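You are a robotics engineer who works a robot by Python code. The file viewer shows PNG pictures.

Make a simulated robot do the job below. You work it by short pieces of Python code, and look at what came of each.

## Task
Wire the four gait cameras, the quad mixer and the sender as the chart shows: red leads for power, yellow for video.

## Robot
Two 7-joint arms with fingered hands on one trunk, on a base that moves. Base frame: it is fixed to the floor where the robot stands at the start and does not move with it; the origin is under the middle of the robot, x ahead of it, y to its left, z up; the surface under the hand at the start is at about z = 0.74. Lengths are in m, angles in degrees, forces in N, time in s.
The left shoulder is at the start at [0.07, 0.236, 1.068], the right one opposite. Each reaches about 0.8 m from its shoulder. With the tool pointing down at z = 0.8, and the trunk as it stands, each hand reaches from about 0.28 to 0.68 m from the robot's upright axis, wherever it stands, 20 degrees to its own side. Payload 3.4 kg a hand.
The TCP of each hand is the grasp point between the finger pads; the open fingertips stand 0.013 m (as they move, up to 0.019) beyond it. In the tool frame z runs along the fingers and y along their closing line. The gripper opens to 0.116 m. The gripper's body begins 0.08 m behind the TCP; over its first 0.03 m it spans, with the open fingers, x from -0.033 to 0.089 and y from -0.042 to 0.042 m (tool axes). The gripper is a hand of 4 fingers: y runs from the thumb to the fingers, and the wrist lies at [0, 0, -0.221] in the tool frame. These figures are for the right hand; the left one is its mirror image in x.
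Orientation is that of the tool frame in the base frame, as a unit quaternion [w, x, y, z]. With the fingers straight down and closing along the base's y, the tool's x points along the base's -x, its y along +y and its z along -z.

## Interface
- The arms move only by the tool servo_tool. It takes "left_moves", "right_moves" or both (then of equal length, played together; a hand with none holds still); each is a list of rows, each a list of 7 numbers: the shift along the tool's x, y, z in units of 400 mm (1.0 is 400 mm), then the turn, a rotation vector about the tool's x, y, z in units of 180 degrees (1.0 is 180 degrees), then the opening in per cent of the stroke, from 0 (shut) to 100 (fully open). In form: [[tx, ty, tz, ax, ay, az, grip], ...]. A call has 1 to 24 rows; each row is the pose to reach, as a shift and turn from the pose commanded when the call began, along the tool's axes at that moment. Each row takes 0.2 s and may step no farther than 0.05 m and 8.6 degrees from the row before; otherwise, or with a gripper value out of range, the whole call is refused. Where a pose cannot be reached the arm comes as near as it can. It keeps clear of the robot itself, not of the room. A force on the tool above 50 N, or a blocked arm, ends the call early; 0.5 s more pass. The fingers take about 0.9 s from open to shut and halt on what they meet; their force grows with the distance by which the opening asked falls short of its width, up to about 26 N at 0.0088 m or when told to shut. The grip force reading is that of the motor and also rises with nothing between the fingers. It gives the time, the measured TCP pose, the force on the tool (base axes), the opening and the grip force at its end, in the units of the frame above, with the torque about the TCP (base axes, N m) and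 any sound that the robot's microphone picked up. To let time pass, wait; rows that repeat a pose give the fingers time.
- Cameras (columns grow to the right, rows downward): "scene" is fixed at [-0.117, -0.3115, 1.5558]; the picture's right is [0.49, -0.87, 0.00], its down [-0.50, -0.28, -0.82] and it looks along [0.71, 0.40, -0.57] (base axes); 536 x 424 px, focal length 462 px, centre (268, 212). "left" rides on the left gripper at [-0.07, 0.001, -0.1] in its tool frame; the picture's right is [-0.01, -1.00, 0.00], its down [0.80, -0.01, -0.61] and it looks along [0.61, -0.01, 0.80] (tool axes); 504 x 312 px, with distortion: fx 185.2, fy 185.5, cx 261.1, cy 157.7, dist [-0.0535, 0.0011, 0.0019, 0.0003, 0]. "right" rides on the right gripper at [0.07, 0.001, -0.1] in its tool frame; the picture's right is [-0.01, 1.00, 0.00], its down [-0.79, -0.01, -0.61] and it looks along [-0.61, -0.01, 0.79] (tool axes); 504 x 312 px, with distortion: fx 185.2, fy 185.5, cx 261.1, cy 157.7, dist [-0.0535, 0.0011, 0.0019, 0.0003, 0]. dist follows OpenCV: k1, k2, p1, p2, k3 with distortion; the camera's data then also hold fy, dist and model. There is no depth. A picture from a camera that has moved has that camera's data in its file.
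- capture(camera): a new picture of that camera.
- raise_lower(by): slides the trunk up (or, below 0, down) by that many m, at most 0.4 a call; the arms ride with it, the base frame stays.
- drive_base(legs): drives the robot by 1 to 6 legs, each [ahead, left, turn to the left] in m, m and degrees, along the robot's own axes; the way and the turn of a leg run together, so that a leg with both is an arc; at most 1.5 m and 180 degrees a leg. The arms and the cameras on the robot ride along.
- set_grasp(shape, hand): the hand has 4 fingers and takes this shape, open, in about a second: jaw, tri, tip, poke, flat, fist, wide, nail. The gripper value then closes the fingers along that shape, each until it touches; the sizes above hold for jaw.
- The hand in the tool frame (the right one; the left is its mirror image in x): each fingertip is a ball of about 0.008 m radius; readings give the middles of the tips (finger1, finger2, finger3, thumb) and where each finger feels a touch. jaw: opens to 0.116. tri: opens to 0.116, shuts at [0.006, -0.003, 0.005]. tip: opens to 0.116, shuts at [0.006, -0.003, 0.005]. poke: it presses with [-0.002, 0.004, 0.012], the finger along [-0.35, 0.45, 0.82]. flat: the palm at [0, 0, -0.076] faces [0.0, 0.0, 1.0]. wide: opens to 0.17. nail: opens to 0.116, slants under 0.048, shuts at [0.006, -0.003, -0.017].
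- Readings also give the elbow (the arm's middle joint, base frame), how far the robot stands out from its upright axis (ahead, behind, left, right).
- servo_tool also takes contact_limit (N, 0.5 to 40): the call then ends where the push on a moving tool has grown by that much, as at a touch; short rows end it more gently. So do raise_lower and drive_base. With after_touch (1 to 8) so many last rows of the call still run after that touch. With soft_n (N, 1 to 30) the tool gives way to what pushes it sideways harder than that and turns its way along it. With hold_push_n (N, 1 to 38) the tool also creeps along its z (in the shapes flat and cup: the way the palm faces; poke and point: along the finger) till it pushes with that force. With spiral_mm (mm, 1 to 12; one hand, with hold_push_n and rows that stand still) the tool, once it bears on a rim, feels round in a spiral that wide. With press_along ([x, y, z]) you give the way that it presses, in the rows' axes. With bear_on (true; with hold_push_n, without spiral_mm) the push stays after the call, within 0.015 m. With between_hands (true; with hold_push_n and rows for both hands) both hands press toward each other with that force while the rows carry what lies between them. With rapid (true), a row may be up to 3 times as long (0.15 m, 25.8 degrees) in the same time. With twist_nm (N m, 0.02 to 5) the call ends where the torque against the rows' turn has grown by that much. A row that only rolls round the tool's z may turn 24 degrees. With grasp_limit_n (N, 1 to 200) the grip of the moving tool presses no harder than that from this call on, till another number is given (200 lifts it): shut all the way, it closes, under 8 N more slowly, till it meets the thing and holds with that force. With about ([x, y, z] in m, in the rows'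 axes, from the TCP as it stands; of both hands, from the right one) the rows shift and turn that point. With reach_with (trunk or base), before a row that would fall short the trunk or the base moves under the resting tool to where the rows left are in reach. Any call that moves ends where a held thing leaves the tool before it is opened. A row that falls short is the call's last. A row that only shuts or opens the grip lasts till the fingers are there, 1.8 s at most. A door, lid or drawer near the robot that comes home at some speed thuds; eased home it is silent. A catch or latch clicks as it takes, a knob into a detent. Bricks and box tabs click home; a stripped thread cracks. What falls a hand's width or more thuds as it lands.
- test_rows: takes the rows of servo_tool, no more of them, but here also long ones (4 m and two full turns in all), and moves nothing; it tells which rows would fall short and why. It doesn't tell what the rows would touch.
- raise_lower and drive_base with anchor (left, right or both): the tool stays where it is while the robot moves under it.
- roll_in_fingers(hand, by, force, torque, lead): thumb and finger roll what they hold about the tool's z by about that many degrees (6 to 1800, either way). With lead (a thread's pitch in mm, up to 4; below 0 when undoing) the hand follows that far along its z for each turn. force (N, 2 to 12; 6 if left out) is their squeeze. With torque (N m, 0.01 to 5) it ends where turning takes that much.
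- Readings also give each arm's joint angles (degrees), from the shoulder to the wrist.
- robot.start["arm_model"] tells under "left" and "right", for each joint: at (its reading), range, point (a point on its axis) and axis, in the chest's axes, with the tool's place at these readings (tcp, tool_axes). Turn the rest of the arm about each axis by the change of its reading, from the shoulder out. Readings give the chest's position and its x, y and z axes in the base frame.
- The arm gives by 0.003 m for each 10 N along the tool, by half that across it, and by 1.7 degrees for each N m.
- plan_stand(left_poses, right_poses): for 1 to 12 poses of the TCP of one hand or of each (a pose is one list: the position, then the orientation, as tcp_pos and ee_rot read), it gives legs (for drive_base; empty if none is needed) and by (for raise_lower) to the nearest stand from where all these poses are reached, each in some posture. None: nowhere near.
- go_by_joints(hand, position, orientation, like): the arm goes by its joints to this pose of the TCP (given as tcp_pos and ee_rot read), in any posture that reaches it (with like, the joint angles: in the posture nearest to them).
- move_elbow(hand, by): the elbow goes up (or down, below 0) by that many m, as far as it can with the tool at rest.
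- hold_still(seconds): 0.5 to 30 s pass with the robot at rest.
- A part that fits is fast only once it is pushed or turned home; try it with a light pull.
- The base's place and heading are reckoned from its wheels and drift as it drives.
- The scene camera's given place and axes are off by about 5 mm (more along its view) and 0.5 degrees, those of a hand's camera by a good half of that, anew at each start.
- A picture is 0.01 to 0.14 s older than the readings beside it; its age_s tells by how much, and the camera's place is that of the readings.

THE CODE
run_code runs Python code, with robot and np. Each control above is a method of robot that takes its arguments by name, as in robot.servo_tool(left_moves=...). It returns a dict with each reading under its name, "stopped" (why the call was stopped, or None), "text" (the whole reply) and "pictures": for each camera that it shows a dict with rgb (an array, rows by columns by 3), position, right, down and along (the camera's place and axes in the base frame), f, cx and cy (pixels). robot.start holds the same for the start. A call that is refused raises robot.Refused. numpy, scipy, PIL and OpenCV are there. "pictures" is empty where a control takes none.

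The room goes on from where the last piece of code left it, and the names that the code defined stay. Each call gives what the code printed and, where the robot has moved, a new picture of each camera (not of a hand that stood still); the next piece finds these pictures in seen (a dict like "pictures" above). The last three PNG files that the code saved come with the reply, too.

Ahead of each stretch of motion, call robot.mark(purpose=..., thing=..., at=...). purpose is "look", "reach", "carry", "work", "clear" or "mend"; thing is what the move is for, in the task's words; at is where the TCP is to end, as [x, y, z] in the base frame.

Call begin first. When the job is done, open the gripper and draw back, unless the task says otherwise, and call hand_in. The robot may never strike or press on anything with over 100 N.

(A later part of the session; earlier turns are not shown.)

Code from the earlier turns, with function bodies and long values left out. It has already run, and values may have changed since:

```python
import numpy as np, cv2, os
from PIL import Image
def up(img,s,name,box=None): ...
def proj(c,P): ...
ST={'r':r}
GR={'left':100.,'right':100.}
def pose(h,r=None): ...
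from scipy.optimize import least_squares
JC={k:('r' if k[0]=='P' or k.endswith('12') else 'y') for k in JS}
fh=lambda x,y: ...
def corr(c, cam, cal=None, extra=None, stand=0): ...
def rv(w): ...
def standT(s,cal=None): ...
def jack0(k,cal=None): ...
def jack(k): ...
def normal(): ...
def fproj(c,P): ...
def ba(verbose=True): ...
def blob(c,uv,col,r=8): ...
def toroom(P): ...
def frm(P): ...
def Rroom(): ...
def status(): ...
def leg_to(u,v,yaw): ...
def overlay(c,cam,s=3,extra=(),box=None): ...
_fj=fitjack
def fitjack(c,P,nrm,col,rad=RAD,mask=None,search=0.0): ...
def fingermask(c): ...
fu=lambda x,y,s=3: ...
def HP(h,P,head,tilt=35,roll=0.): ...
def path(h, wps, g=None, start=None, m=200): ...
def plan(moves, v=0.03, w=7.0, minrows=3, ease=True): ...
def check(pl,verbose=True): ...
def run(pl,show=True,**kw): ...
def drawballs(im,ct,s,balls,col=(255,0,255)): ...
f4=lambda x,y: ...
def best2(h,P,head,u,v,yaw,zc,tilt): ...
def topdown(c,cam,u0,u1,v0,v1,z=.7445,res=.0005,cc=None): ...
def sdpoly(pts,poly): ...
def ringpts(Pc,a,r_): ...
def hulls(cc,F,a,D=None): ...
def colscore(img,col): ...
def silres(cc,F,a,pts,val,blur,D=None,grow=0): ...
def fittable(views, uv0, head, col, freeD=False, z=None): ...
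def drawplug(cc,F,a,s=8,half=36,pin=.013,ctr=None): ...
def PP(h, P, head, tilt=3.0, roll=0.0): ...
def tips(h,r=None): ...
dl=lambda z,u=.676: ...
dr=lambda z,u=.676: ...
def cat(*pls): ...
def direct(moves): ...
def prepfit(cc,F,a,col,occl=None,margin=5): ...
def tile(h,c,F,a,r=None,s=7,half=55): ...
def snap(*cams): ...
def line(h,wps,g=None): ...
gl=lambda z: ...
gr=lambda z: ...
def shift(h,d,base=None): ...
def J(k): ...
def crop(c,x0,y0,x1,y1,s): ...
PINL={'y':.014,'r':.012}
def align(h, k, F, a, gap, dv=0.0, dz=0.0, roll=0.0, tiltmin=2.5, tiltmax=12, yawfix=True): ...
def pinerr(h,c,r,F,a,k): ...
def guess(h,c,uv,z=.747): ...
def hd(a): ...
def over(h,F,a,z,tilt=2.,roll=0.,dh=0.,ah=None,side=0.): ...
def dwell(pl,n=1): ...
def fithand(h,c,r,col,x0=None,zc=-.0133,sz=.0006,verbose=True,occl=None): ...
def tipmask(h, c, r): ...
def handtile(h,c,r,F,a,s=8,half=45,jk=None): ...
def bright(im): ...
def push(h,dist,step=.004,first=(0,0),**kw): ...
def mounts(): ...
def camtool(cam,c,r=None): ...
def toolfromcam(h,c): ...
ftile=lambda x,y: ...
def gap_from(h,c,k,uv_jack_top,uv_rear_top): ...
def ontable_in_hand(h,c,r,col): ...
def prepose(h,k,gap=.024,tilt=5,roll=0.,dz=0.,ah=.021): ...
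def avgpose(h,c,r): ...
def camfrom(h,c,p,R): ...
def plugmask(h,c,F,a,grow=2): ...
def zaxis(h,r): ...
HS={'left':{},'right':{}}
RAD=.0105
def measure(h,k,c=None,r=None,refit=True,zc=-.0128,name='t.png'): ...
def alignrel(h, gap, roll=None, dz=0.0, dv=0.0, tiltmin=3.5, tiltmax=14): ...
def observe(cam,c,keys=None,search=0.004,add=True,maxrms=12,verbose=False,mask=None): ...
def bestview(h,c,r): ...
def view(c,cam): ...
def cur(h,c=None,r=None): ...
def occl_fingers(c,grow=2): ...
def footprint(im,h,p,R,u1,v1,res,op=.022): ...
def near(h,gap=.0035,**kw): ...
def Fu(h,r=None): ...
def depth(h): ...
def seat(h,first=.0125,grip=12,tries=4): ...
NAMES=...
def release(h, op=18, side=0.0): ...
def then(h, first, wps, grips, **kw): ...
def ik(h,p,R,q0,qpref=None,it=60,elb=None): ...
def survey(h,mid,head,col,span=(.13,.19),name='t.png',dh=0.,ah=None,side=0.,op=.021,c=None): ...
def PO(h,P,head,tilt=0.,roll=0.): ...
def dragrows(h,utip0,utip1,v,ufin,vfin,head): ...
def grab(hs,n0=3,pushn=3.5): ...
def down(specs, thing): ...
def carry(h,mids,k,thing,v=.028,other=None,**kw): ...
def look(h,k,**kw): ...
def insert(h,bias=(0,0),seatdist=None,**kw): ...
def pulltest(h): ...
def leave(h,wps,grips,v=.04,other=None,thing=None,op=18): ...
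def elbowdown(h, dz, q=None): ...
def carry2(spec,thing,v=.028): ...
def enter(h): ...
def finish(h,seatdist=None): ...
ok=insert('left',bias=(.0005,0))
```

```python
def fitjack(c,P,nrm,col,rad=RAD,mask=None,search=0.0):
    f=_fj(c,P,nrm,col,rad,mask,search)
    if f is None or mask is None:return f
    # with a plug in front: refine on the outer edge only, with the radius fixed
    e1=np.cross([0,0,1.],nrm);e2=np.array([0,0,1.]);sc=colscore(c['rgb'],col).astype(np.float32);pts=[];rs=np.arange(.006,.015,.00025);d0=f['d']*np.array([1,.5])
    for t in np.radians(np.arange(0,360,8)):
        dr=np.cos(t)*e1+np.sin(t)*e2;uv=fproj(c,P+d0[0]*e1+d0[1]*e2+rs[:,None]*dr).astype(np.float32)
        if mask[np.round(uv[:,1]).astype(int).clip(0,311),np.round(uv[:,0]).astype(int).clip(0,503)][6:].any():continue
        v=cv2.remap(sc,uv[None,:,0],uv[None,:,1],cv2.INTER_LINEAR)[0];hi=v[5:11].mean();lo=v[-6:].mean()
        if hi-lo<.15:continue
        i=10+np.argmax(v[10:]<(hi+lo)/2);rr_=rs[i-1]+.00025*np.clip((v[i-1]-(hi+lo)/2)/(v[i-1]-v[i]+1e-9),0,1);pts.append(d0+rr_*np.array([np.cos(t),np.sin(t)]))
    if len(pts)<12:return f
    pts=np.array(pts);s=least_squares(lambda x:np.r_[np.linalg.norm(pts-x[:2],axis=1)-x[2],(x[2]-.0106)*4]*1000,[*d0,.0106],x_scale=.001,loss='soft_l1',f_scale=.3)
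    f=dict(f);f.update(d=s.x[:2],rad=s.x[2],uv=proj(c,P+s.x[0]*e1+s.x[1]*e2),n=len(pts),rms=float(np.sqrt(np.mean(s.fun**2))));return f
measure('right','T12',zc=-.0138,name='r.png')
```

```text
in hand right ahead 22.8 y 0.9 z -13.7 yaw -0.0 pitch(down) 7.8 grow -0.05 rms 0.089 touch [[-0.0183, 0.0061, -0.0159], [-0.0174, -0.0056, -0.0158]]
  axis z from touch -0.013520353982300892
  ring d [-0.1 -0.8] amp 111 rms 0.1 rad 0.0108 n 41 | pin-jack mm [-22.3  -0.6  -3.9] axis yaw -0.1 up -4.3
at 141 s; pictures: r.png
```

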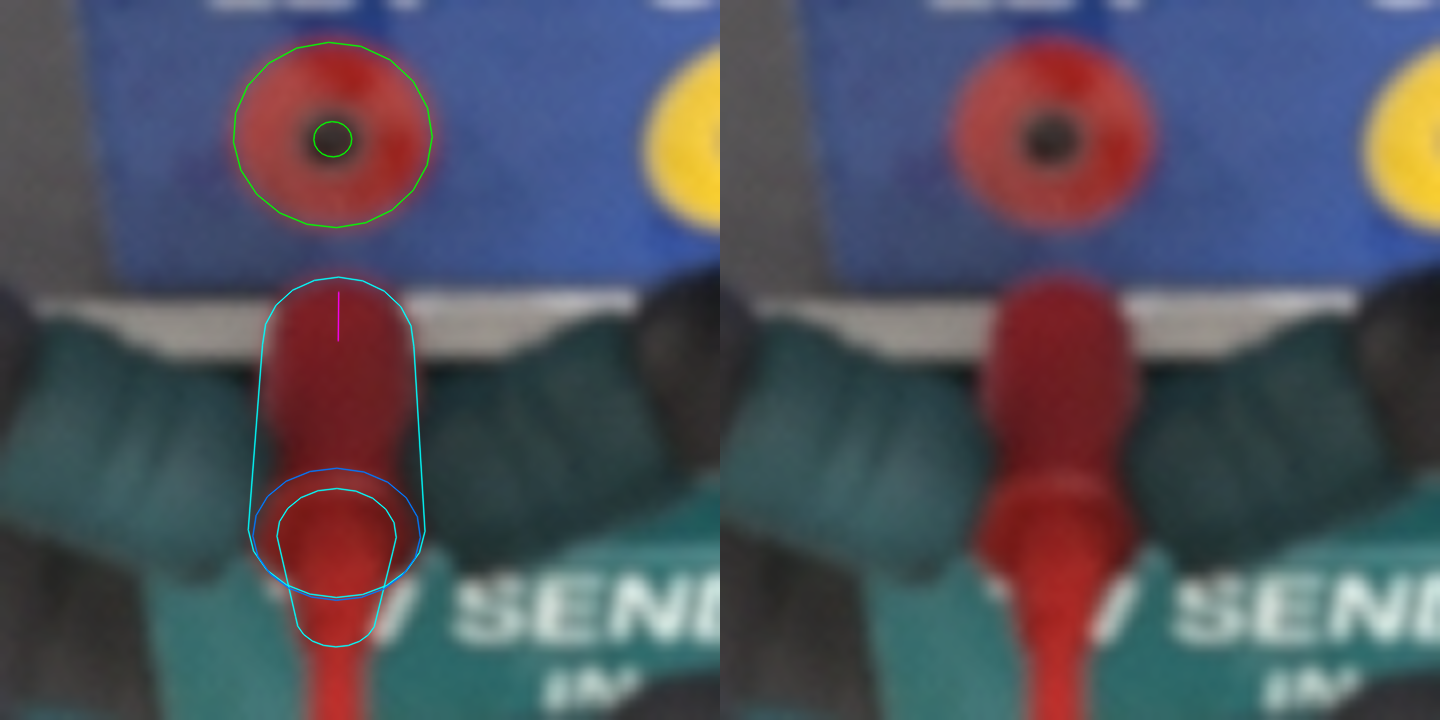

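```python
import inspect
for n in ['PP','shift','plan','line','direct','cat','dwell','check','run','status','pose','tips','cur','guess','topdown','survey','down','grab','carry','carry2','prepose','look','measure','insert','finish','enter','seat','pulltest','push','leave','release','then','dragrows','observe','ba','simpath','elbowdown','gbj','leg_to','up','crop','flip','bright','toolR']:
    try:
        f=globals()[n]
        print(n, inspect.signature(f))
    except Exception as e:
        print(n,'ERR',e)
status()
print(GR, HS, ST)
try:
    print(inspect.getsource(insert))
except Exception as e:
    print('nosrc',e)
```

```text
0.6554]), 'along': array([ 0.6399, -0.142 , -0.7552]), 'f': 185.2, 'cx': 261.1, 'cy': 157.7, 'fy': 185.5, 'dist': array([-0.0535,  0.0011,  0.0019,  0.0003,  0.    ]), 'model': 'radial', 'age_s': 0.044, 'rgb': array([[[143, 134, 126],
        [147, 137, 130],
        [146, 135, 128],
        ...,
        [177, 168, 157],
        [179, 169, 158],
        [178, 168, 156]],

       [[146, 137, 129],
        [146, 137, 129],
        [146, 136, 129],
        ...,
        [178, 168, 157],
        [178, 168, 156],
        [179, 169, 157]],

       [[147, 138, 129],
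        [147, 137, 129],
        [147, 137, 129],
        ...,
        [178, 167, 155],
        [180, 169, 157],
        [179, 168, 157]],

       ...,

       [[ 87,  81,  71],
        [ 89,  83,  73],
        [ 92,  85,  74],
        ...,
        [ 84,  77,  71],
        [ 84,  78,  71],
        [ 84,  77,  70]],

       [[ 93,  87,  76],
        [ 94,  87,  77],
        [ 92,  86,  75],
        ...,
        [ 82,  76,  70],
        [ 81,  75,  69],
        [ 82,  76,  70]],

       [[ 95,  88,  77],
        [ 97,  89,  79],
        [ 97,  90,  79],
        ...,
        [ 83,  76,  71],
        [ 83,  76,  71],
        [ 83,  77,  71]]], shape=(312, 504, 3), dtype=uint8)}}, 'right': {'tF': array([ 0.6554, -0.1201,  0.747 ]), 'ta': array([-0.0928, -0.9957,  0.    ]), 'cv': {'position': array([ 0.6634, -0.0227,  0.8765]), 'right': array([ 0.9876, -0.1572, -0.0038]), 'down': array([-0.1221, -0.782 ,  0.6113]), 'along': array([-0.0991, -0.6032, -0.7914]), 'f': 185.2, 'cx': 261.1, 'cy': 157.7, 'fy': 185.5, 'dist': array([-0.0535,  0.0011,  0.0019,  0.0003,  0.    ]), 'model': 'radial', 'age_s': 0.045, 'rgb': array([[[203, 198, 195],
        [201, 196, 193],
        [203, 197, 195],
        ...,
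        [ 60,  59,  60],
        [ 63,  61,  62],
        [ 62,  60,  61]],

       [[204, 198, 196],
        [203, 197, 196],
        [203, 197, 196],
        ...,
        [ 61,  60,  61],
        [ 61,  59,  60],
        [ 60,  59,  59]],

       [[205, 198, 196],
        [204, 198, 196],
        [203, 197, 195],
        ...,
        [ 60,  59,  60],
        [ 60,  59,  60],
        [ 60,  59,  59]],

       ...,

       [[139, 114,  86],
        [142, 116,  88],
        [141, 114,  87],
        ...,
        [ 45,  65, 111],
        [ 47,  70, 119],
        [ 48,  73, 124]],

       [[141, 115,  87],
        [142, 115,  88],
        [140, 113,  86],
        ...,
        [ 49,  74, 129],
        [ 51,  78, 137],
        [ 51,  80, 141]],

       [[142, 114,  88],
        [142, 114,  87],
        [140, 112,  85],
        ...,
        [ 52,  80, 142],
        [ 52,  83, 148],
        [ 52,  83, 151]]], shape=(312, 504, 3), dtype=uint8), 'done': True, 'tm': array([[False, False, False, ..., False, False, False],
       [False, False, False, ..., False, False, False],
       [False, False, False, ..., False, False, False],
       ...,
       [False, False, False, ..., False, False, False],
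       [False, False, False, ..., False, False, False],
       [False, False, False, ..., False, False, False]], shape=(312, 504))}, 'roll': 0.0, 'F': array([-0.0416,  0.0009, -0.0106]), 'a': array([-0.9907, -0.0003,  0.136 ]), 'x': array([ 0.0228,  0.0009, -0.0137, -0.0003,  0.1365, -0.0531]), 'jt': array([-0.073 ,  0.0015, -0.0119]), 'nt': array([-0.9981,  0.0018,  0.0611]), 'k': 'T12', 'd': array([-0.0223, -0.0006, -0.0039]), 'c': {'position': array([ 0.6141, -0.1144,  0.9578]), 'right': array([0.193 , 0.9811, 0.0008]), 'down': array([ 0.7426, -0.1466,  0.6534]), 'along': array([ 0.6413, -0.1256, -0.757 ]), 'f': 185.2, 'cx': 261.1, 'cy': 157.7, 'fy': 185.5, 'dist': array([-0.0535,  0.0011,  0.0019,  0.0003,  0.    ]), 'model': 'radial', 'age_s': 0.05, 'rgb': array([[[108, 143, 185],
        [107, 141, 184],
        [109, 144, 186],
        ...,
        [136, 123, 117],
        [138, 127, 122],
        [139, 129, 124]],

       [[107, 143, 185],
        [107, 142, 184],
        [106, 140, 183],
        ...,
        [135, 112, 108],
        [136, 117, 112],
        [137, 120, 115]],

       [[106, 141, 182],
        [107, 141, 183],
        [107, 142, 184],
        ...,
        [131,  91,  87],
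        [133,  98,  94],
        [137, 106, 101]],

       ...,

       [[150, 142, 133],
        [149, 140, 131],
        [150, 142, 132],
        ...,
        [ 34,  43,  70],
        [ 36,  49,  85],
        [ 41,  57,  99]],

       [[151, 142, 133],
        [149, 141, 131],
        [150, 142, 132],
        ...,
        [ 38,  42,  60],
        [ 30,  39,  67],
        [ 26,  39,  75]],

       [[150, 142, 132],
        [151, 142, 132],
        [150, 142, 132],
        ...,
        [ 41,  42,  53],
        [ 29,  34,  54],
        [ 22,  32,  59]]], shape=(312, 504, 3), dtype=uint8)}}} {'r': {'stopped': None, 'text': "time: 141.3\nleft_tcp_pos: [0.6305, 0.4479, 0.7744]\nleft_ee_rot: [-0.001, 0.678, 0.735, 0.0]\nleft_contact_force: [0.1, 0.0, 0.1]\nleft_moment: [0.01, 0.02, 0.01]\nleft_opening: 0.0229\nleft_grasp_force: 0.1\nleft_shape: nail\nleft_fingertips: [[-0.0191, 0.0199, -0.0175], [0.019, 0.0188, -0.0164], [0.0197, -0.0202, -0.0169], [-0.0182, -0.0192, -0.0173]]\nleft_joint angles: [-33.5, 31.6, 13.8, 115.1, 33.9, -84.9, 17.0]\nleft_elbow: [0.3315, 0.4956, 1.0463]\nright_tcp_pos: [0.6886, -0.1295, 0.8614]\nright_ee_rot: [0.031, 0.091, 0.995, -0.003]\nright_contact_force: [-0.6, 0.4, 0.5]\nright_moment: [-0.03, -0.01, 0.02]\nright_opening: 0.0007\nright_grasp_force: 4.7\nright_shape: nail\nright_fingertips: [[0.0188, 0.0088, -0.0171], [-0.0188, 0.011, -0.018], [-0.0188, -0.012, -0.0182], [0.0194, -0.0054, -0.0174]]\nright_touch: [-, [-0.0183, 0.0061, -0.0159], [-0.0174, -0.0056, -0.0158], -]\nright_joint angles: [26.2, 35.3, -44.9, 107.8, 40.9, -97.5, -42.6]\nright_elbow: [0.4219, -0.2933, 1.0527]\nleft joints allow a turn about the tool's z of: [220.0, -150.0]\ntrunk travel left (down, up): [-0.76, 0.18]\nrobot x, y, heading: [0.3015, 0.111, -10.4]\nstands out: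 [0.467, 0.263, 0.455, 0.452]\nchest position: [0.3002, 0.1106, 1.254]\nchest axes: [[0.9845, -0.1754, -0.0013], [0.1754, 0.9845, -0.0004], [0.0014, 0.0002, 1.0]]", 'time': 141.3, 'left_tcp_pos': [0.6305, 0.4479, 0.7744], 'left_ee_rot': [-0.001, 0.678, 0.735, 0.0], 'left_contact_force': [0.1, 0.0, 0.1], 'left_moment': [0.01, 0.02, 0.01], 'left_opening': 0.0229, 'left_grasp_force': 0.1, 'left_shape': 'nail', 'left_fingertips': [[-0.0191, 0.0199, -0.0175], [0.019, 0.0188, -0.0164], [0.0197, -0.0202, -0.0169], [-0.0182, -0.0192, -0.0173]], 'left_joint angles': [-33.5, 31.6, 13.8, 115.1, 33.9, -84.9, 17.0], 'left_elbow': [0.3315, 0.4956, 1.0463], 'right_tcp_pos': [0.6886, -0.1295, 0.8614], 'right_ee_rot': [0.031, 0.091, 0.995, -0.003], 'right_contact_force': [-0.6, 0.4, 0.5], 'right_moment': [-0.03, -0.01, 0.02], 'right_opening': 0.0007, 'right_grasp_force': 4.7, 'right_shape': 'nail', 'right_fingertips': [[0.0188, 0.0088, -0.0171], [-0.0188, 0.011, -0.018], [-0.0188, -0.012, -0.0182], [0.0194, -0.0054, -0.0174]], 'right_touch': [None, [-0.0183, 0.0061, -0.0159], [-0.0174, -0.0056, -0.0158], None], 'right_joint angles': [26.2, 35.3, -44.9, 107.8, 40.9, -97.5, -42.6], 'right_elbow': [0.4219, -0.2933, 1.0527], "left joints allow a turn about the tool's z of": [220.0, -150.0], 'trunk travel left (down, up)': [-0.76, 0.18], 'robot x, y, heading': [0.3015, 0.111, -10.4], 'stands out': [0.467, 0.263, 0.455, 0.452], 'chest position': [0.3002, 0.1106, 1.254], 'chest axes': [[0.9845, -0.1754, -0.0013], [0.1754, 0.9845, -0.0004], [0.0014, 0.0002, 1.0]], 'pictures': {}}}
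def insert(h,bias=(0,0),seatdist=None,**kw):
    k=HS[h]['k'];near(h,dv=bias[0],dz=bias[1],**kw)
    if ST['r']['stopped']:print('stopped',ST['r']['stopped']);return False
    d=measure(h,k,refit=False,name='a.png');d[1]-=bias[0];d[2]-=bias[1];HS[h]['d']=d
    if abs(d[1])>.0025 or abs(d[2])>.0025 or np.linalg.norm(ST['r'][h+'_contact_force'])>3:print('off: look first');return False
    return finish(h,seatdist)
at 141 s; pictures: none, as the robot has not moved
```

```python
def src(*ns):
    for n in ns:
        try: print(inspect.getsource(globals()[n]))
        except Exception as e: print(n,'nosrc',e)
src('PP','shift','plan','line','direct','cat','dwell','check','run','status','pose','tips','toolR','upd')
```

```text
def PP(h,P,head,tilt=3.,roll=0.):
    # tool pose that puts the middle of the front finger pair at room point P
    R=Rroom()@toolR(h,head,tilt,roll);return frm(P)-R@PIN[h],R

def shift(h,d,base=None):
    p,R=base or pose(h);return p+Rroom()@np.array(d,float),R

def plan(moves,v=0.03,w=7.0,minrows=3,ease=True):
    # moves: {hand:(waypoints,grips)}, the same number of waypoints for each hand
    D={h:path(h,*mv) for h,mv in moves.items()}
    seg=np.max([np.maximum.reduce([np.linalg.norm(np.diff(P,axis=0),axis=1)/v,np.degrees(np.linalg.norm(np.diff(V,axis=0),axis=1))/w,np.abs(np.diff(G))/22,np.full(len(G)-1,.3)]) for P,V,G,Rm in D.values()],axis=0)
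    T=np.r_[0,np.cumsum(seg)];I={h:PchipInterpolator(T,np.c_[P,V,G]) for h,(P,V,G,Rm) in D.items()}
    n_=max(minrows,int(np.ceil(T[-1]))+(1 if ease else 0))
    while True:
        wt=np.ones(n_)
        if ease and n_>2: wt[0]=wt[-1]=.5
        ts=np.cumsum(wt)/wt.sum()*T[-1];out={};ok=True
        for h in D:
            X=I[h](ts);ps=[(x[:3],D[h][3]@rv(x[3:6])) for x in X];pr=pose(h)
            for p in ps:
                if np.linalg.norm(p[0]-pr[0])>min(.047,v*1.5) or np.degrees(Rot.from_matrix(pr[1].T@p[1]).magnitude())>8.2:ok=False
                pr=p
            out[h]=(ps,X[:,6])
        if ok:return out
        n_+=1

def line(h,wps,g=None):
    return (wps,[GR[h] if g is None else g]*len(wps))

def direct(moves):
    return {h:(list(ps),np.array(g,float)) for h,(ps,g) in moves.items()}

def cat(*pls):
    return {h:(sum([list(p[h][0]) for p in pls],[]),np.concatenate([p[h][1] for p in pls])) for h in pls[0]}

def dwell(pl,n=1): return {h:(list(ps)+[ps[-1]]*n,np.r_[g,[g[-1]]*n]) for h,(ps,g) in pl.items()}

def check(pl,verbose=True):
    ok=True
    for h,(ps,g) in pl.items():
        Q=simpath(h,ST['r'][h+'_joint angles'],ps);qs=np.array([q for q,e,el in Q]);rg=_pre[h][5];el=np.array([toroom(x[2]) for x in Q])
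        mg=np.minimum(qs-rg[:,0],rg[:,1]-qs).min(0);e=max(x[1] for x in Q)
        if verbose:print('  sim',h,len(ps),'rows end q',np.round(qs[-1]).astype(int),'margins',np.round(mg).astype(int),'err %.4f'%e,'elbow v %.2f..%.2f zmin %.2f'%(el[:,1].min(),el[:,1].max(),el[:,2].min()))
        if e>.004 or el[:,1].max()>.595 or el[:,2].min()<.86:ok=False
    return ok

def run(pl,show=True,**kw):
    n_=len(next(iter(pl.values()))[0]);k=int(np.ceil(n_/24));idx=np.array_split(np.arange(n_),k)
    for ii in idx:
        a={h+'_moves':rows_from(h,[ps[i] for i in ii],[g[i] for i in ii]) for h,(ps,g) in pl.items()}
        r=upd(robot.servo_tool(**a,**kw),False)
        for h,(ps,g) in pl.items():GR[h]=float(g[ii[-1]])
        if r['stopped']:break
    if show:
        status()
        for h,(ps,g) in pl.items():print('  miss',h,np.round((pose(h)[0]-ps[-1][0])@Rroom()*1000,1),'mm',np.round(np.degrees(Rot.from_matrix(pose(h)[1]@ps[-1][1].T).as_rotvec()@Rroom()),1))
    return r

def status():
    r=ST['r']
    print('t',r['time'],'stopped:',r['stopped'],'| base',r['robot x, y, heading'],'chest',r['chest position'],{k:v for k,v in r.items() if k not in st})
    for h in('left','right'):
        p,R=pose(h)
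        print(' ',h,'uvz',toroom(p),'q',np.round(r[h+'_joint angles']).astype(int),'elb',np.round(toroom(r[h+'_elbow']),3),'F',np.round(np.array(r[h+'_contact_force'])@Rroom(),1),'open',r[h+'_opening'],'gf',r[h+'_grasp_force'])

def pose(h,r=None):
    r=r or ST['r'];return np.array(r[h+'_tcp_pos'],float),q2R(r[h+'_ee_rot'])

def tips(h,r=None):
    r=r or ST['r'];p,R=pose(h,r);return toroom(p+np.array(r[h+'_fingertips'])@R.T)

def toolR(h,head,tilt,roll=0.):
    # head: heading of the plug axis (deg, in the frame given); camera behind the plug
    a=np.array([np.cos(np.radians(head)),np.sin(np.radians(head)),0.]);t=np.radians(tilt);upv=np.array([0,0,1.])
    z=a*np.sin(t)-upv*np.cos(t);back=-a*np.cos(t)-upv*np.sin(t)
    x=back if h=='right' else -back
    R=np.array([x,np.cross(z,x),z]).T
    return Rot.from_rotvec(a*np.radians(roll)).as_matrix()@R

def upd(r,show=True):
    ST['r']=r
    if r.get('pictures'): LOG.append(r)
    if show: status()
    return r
at 141 s; pictures: none, as the robot has not moved
```

```python
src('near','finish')
ok=insert('right');print(ok);status()
```

```text
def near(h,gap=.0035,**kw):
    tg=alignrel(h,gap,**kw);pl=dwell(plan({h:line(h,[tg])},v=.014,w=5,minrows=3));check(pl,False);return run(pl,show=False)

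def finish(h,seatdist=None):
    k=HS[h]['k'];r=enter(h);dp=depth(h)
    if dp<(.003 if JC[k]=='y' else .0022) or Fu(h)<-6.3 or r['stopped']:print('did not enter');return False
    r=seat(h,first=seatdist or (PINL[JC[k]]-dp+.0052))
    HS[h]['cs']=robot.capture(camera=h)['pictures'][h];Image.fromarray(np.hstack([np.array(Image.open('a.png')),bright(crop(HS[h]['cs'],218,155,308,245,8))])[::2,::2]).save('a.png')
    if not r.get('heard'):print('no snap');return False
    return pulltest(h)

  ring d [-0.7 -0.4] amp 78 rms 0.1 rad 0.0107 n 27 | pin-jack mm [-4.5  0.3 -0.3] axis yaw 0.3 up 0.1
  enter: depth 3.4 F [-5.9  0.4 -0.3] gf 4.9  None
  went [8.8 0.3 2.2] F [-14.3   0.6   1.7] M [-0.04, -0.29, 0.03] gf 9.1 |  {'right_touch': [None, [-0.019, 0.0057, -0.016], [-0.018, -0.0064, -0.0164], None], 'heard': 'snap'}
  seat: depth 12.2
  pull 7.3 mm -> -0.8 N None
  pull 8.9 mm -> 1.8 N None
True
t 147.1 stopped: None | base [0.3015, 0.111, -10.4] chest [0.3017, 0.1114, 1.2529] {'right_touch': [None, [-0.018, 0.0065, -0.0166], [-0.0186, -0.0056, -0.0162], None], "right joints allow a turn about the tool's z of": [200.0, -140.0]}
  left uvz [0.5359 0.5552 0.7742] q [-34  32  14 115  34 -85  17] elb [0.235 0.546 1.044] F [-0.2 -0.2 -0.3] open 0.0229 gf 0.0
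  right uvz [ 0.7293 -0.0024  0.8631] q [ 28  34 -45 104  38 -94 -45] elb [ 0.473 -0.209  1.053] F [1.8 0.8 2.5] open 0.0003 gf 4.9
at 147 s; pictures: scene, right, a.png
```

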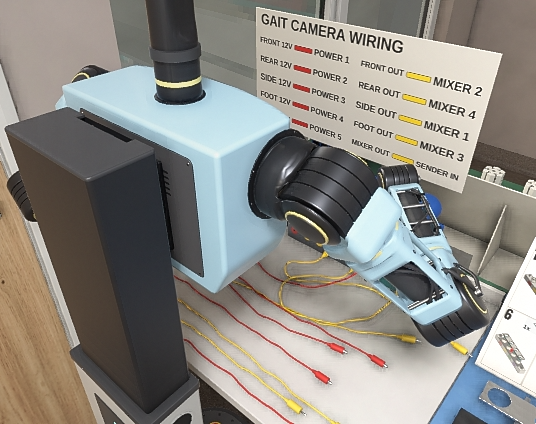

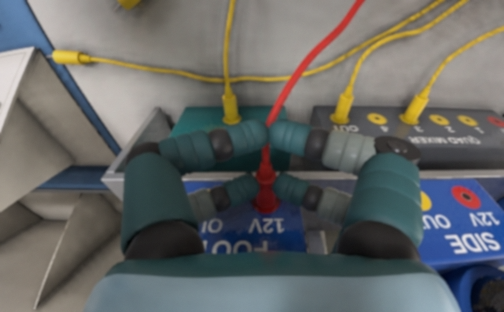

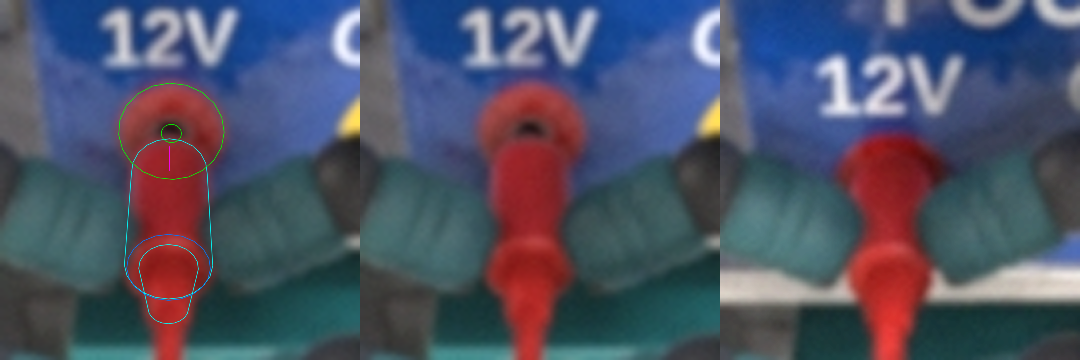

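```python
cv=cur('right',seen['right'])
im=topdown(cv,'right',0.50,0.80,-0.28,0.30,res=.0006)
Image.fromarray(im).save('t.png')
for px in [(67,57),(128,3)]:print(guess('right',cv,px))
up(seen['scene']['rgb'],4,'s.png',(180,230,536,424))
print(J('T12'),J('TO'),J('M4'),J('M3'),J('MO'))
```

```text
[ 0.6999 -0.2126  0.747 ]
[ 0.6591 -0.1219  0.747 ]
[ 0.7682 -0.0018  0.8791] [ 0.7682 -0.0455  0.8791] [0.7682 0.1314 0.7714] [0.7682 0.1714 0.7714] [0.7682 0.0861 0.7714]
at 147 s; pictures: t.png, s.png
```

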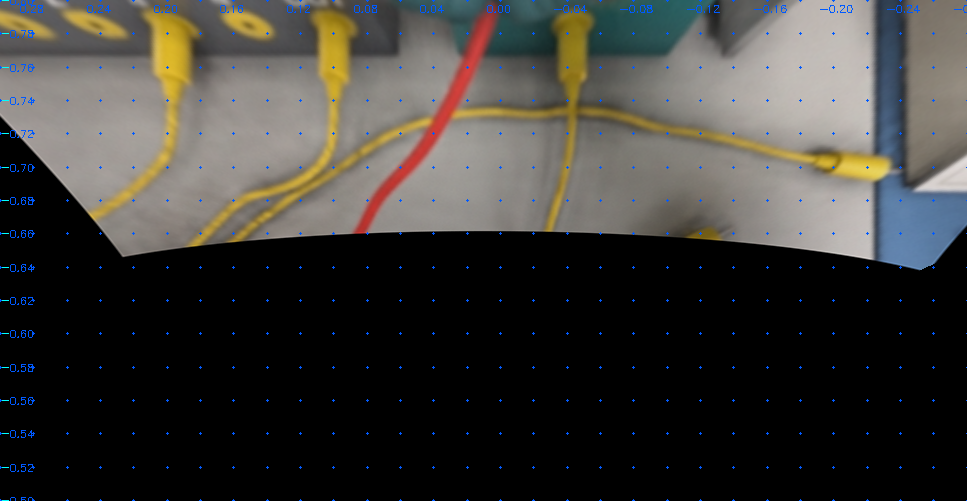

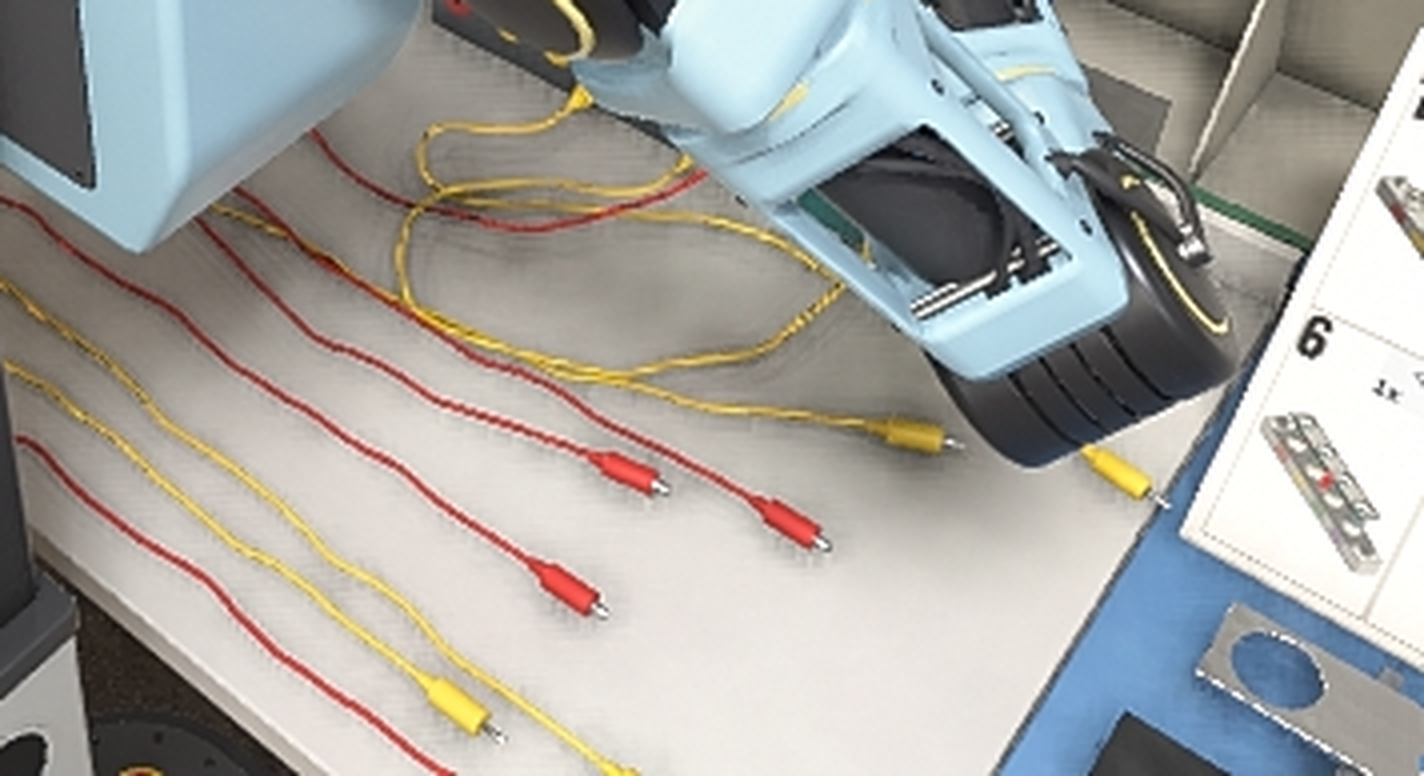

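```python
h='right'
wps=[PP(h,(0.712,-0.04,0.908),-10,2),PP(h,(0.668,-0.098,0.868),-45,0),PP(h,(0.652,-0.110,0.81),-65,0),PP(h,(0.652,-0.110,0.786),-67,0)]
leave(h,wps,[20,20,20,20],thing='the yellow lead for MIXER 4')
```

```text
sim right 16 rows end q [  2  38 -27 104  34 -87   7] margins [ 68  57 102  29 118  13 127] err 0.0000 elbow v -0.25..-0.21 zmin 1.03
t 151.6 stopped: None | base [0.3015, 0.111, -10.4] chest [0.2999, 0.1098, 1.2537] {"right joints allow a turn about the tool's z of": [180.0, -200.0]}
  left uvz [0.5357 0.5547 0.7744] q [-33  32  14 115  34 -85  17] elb [0.234 0.547 1.048] F [-0.5 -0.4 -0.8] open 0.0229 gf 0.1
  right uvz [ 0.6443 -0.0932  0.7679] q [  2  38 -28 104  34 -87   8] elb [ 0.373 -0.231  1.034] F [ 0.3 -0.5  0.3] open 0.0227 gf 0.1
  miss right [-0.3 -0.7 -1.1] mm [-0.2  0.1  0.1]
at 152 s; pictures: scene, right
```

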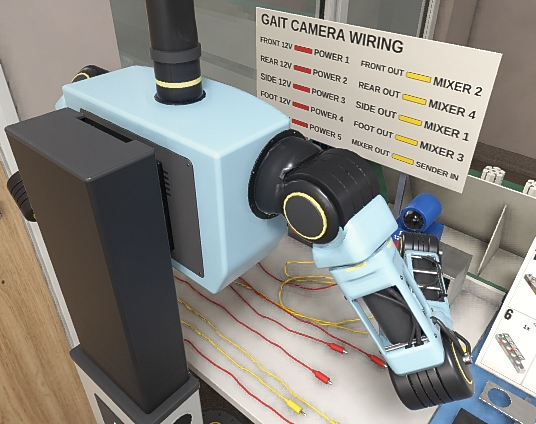

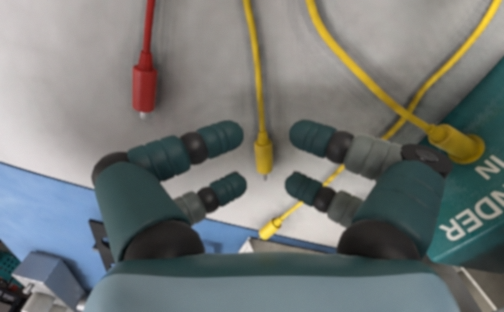

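```python
F,a=survey('right',(0.654,-0.116),-67,'y',c=seen['right'])
print(toroom(F),np.degrees(np.arctan2(*(a@Rroom())[[1,0]])))
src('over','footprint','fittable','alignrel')
```

```text
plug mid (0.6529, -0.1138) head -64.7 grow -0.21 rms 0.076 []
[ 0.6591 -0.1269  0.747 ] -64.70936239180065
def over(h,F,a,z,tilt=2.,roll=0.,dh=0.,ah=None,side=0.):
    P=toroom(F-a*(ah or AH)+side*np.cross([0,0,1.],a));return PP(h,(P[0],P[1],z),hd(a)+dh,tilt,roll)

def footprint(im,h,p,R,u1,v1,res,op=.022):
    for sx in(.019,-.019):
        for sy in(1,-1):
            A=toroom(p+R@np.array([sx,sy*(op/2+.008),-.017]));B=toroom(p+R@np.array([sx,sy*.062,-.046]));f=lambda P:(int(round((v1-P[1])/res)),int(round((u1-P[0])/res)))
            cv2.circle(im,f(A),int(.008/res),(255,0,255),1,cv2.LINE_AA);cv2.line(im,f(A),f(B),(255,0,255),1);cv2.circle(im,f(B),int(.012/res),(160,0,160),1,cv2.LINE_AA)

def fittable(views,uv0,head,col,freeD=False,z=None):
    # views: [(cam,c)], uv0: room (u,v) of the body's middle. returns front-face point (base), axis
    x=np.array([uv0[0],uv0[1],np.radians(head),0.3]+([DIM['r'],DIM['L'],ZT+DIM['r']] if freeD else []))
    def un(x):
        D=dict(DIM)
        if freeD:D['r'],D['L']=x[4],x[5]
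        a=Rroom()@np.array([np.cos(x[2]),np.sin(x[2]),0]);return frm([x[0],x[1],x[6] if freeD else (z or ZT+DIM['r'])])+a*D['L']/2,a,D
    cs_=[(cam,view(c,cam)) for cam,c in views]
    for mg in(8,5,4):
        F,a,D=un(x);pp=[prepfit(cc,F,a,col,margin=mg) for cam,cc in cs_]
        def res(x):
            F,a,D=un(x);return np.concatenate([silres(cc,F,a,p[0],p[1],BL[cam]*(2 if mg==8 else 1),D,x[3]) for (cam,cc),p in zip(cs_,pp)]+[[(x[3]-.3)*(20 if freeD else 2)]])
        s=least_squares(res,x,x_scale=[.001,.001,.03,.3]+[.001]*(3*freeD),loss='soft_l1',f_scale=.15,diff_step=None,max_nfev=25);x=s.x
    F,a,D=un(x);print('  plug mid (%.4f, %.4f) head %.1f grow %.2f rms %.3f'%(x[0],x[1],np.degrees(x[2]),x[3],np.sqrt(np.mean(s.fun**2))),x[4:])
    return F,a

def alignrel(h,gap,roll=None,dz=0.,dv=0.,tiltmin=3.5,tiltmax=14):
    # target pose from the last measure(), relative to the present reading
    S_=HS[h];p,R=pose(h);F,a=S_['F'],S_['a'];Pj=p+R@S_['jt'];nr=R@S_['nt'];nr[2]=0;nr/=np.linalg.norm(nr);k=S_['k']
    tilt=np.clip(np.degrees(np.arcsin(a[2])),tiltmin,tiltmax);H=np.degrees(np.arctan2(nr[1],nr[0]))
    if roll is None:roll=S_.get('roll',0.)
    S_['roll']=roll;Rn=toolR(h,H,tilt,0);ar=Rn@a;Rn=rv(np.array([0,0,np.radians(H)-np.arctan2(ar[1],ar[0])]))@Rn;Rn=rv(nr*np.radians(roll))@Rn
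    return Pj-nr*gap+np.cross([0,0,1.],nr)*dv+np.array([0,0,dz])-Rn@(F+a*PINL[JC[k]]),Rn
at 152 s; pictures: t.png
```

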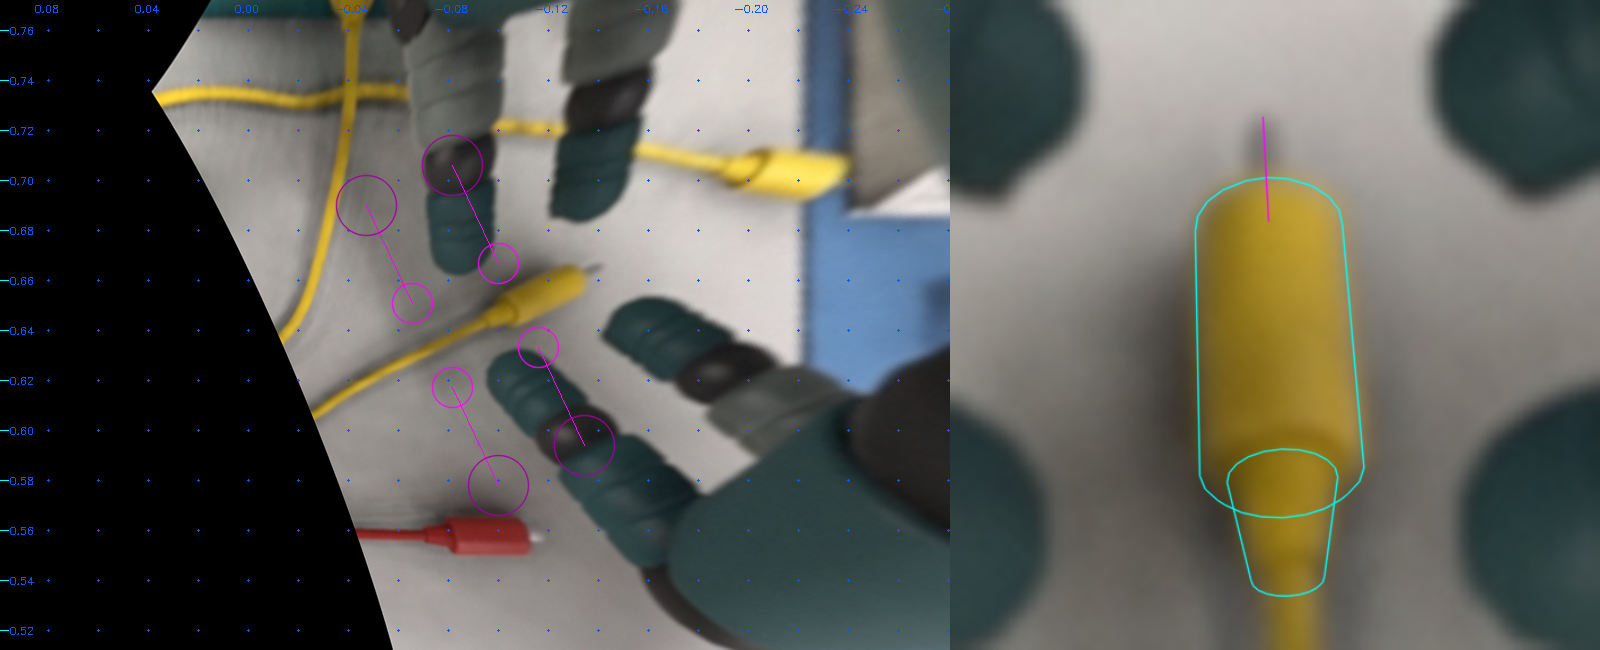

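```python
down({'right':dict(op=19)},'yellow lead for MIXER 4 (right plug)')
ok=grab(['right']);print(ok)
sc=seen['scene']
for px in [(355,273.75),(335,281),(312.5,286.75),(285,282),(267.5,273.75),(259.5,263)]:
    print(px,[np.round(guess('scene',sc,px,z),3) for z in(.7445,.77,.80)])
Image.fromarray(topdown(sc,'scene',0.30,0.80,-0.25,0.45,res=.0007)).save('t.png')
```

```text
right tips z [0.7488 0.7515 0.7507 0.7486] y [ 0.0075  0.0121 -0.0123 -0.0058] F [0.2, 1.0, 2.4] gf 5.4 open 0.0 zaxis -0.013961016949152538 [None, [-0.0185, 0.0065, -0.0162], [-0.0192, -0.0061, -0.0161], None] None 155.0
True
(355, 273.75) [array([0.75 , 0.079, 0.745]), array([0.724, 0.066, 0.77 ]), array([0.694, 0.052, 0.8  ])]
(335, 281) [array([0.694, 0.103, 0.744]), array([0.671, 0.09 , 0.77 ]), array([0.643, 0.074, 0.8  ])]
(312.5, 286.75) [array([0.641, 0.134, 0.744]), array([0.619, 0.119, 0.77 ]), array([0.593, 0.103, 0.8  ])]
(285, 282) [array([0.61 , 0.196, 0.744]), array([0.589, 0.18 , 0.77 ]), array([0.564, 0.161, 0.8  ])]
(267.5, 273.75) [array([0.604, 0.249, 0.744]), array([0.583, 0.231, 0.77 ]), array([0.558, 0.21 , 0.8  ])]
(259.5, 263) [array([0.622, 0.292, 0.744]), array([0.6  , 0.272, 0.77 ]), array([0.575, 0.25 , 0.8  ])]
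at 155 s; pictures: scene, right, t.png
```

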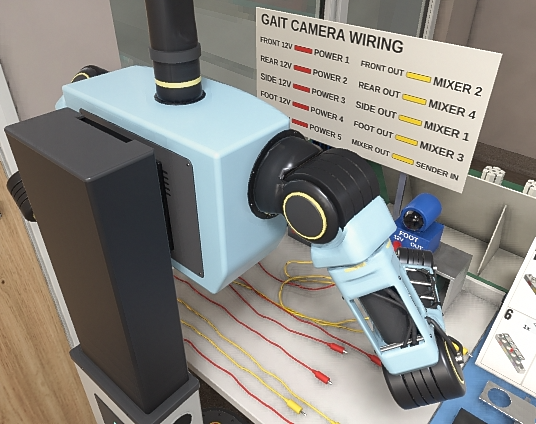

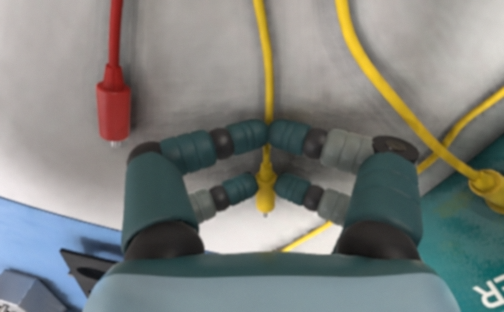

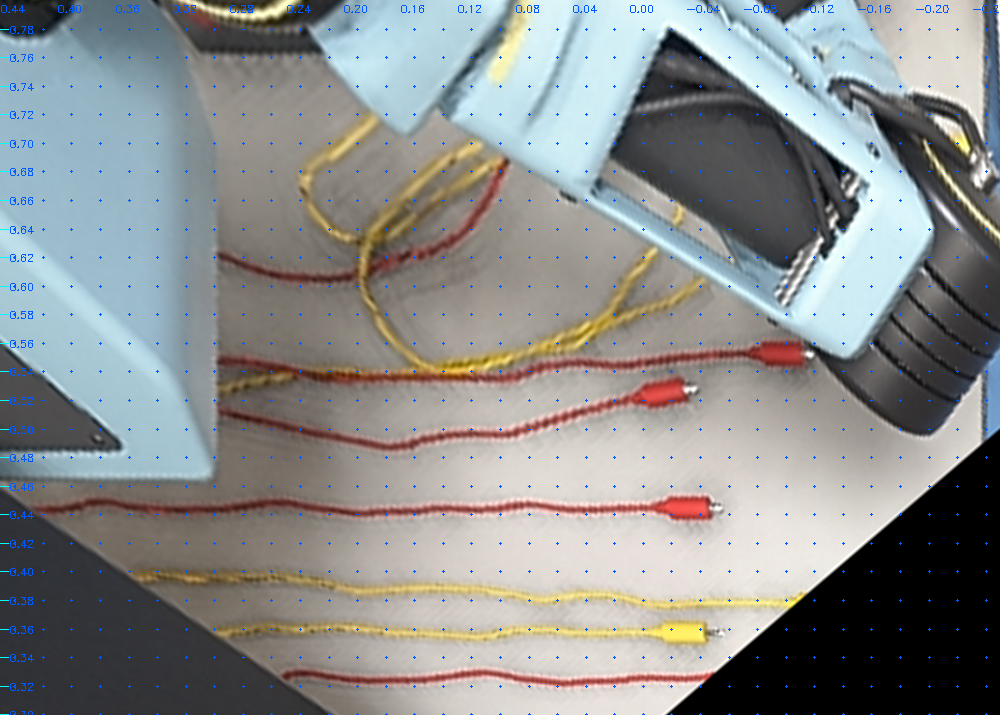

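```python
h='right'
mids=[PP(h,(0.615,-0.07,0.805),-48,1),PP(h,(0.588,0.025,0.828),-20,2),PP(h,(0.615,0.118,0.83),-3,3),PP(h,(0.685,0.133,0.81),0,4,1.5)]
carry(h,mids,'M4','yellow lead',roll=1.5)
```

```text
sim right 18 rows end q [ 28  11 -58  80  27 -83 -38] margins [ 66  34  87  23 130  16 134] err 0.0000 elbow v -0.24..-0.10 zmin 1.01
t 159.0 stopped: None | base [0.3015, 0.111, -10.4] chest [0.3014, 0.111, 1.2545] {'right_touch': [None, [-0.0191, 0.0064, -0.0161], [-0.0191, -0.0058, -0.0155], None], "right joints allow a turn about the tool's z of": [130.0, -160.0]}
  left uvz [0.5356 0.5553 0.7742] q [-34  32  14 115  34 -85  17] elb [0.234 0.547 1.048] F [0.2 0.  0.7] open 0.0229 gf 0.0
  right uvz [0.6918 0.1323 0.7569] q [ 28  12 -58  81  27 -83 -37] elb [ 0.481 -0.106  1.019] F [-0.9  0.1  0.5] open 0.0 gf 4.9
  miss right [0.3 0.5 1.3] mm [0.1 0.2 0.1]
at 159 s; pictures: scene, right
```

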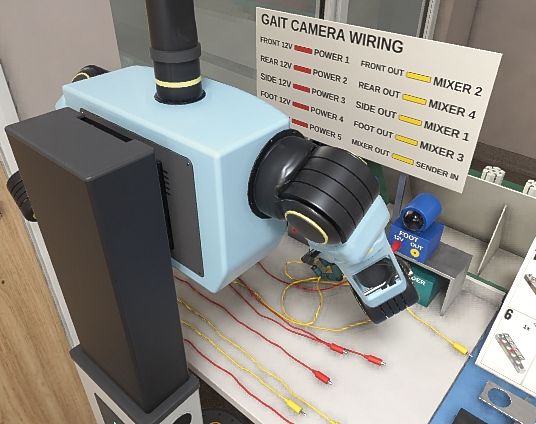

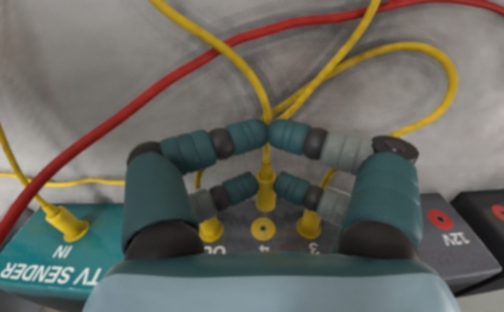

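```python
d=look('right','M4')
```

```text
in hand right ahead 21.7 y 1.1 z -14.2 yaw 0.1 pitch(down) 1.1 grow -0.13 rms 0.054 touch [[-0.0191, 0.0064, -0.0161], [-0.0191, -0.0058, -0.0155]]
  axis z from touch -0.013650000000000002
  ring d [-0.3  0. ] amp 99 rms 0.3 rad 0.0111 n 38 | pin-jack mm [-23.1   2.2   1.8] axis yaw 0.1 up 2.7
at 159 s; pictures: t.png
```

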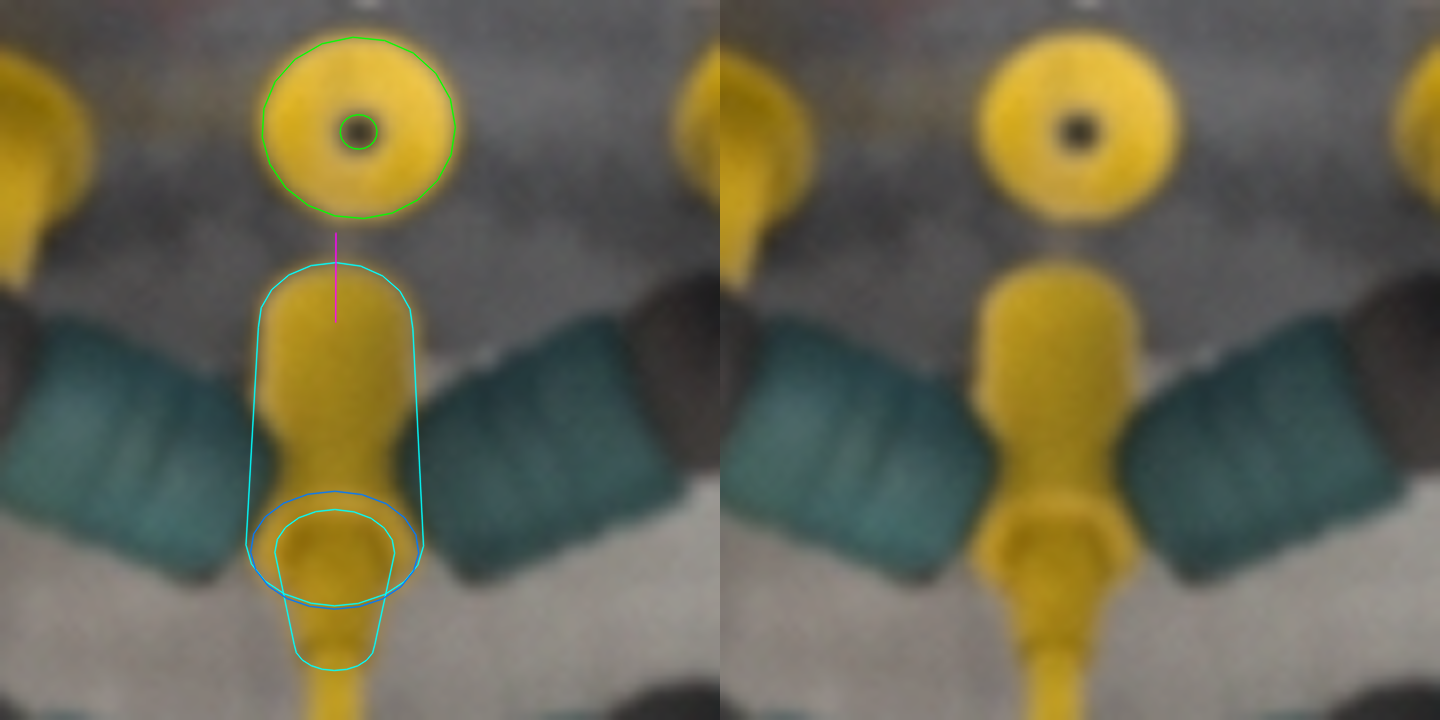

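```python
ok=insert('right');print(ok);status()
```

```text
ring d [-0.2  0.2] amp 61 rms 0.3 rad 0.0110 n 34 | pin-jack mm [-5.1  0.1  0. ] axis yaw 0.1 up 2.7
  enter: depth 5.0 F [-3.3 -0.3  0. ] gf 4.8 stopped in row 5 (right hand): the force None
did not enter
False
t 162.0 stopped: stopped in row 5 (right hand): the force on the tool changed by as much as was asked; the commanded pose now lies on the row's line, as far along as the tool got | base [0.3015, 0.111, -10.4] chest [0.2999, 0.1109, 1.2546] {'right_touch': [None, [-0.0193, 0.0059, -0.0167], [-0.0195, -0.006, -0.0161], None], "right joints allow a turn about the tool's z of": [130.0, -150.0], 'stopped in row 5 (right hand)': "the force on the tool changed by as much as was asked; the commanded pose now lies on the row's line, as far along as the tool got"}
  left uvz [0.5358 0.5553 0.7741] q [-33  32  14 115  34 -85  17] elb [0.234 0.548 1.046] F [0.8 0.4 0.7] open 0.0229 gf 0.2
  right uvz [0.72   0.1314 0.7538] q [ 31   9 -57  73  29 -81 -41] elb [ 0.495 -0.095  1.027] F [-3.3 -0.3  0. ] open 0.0 gf 4.8
at 162 s; pictures: scene, right, a.png
```

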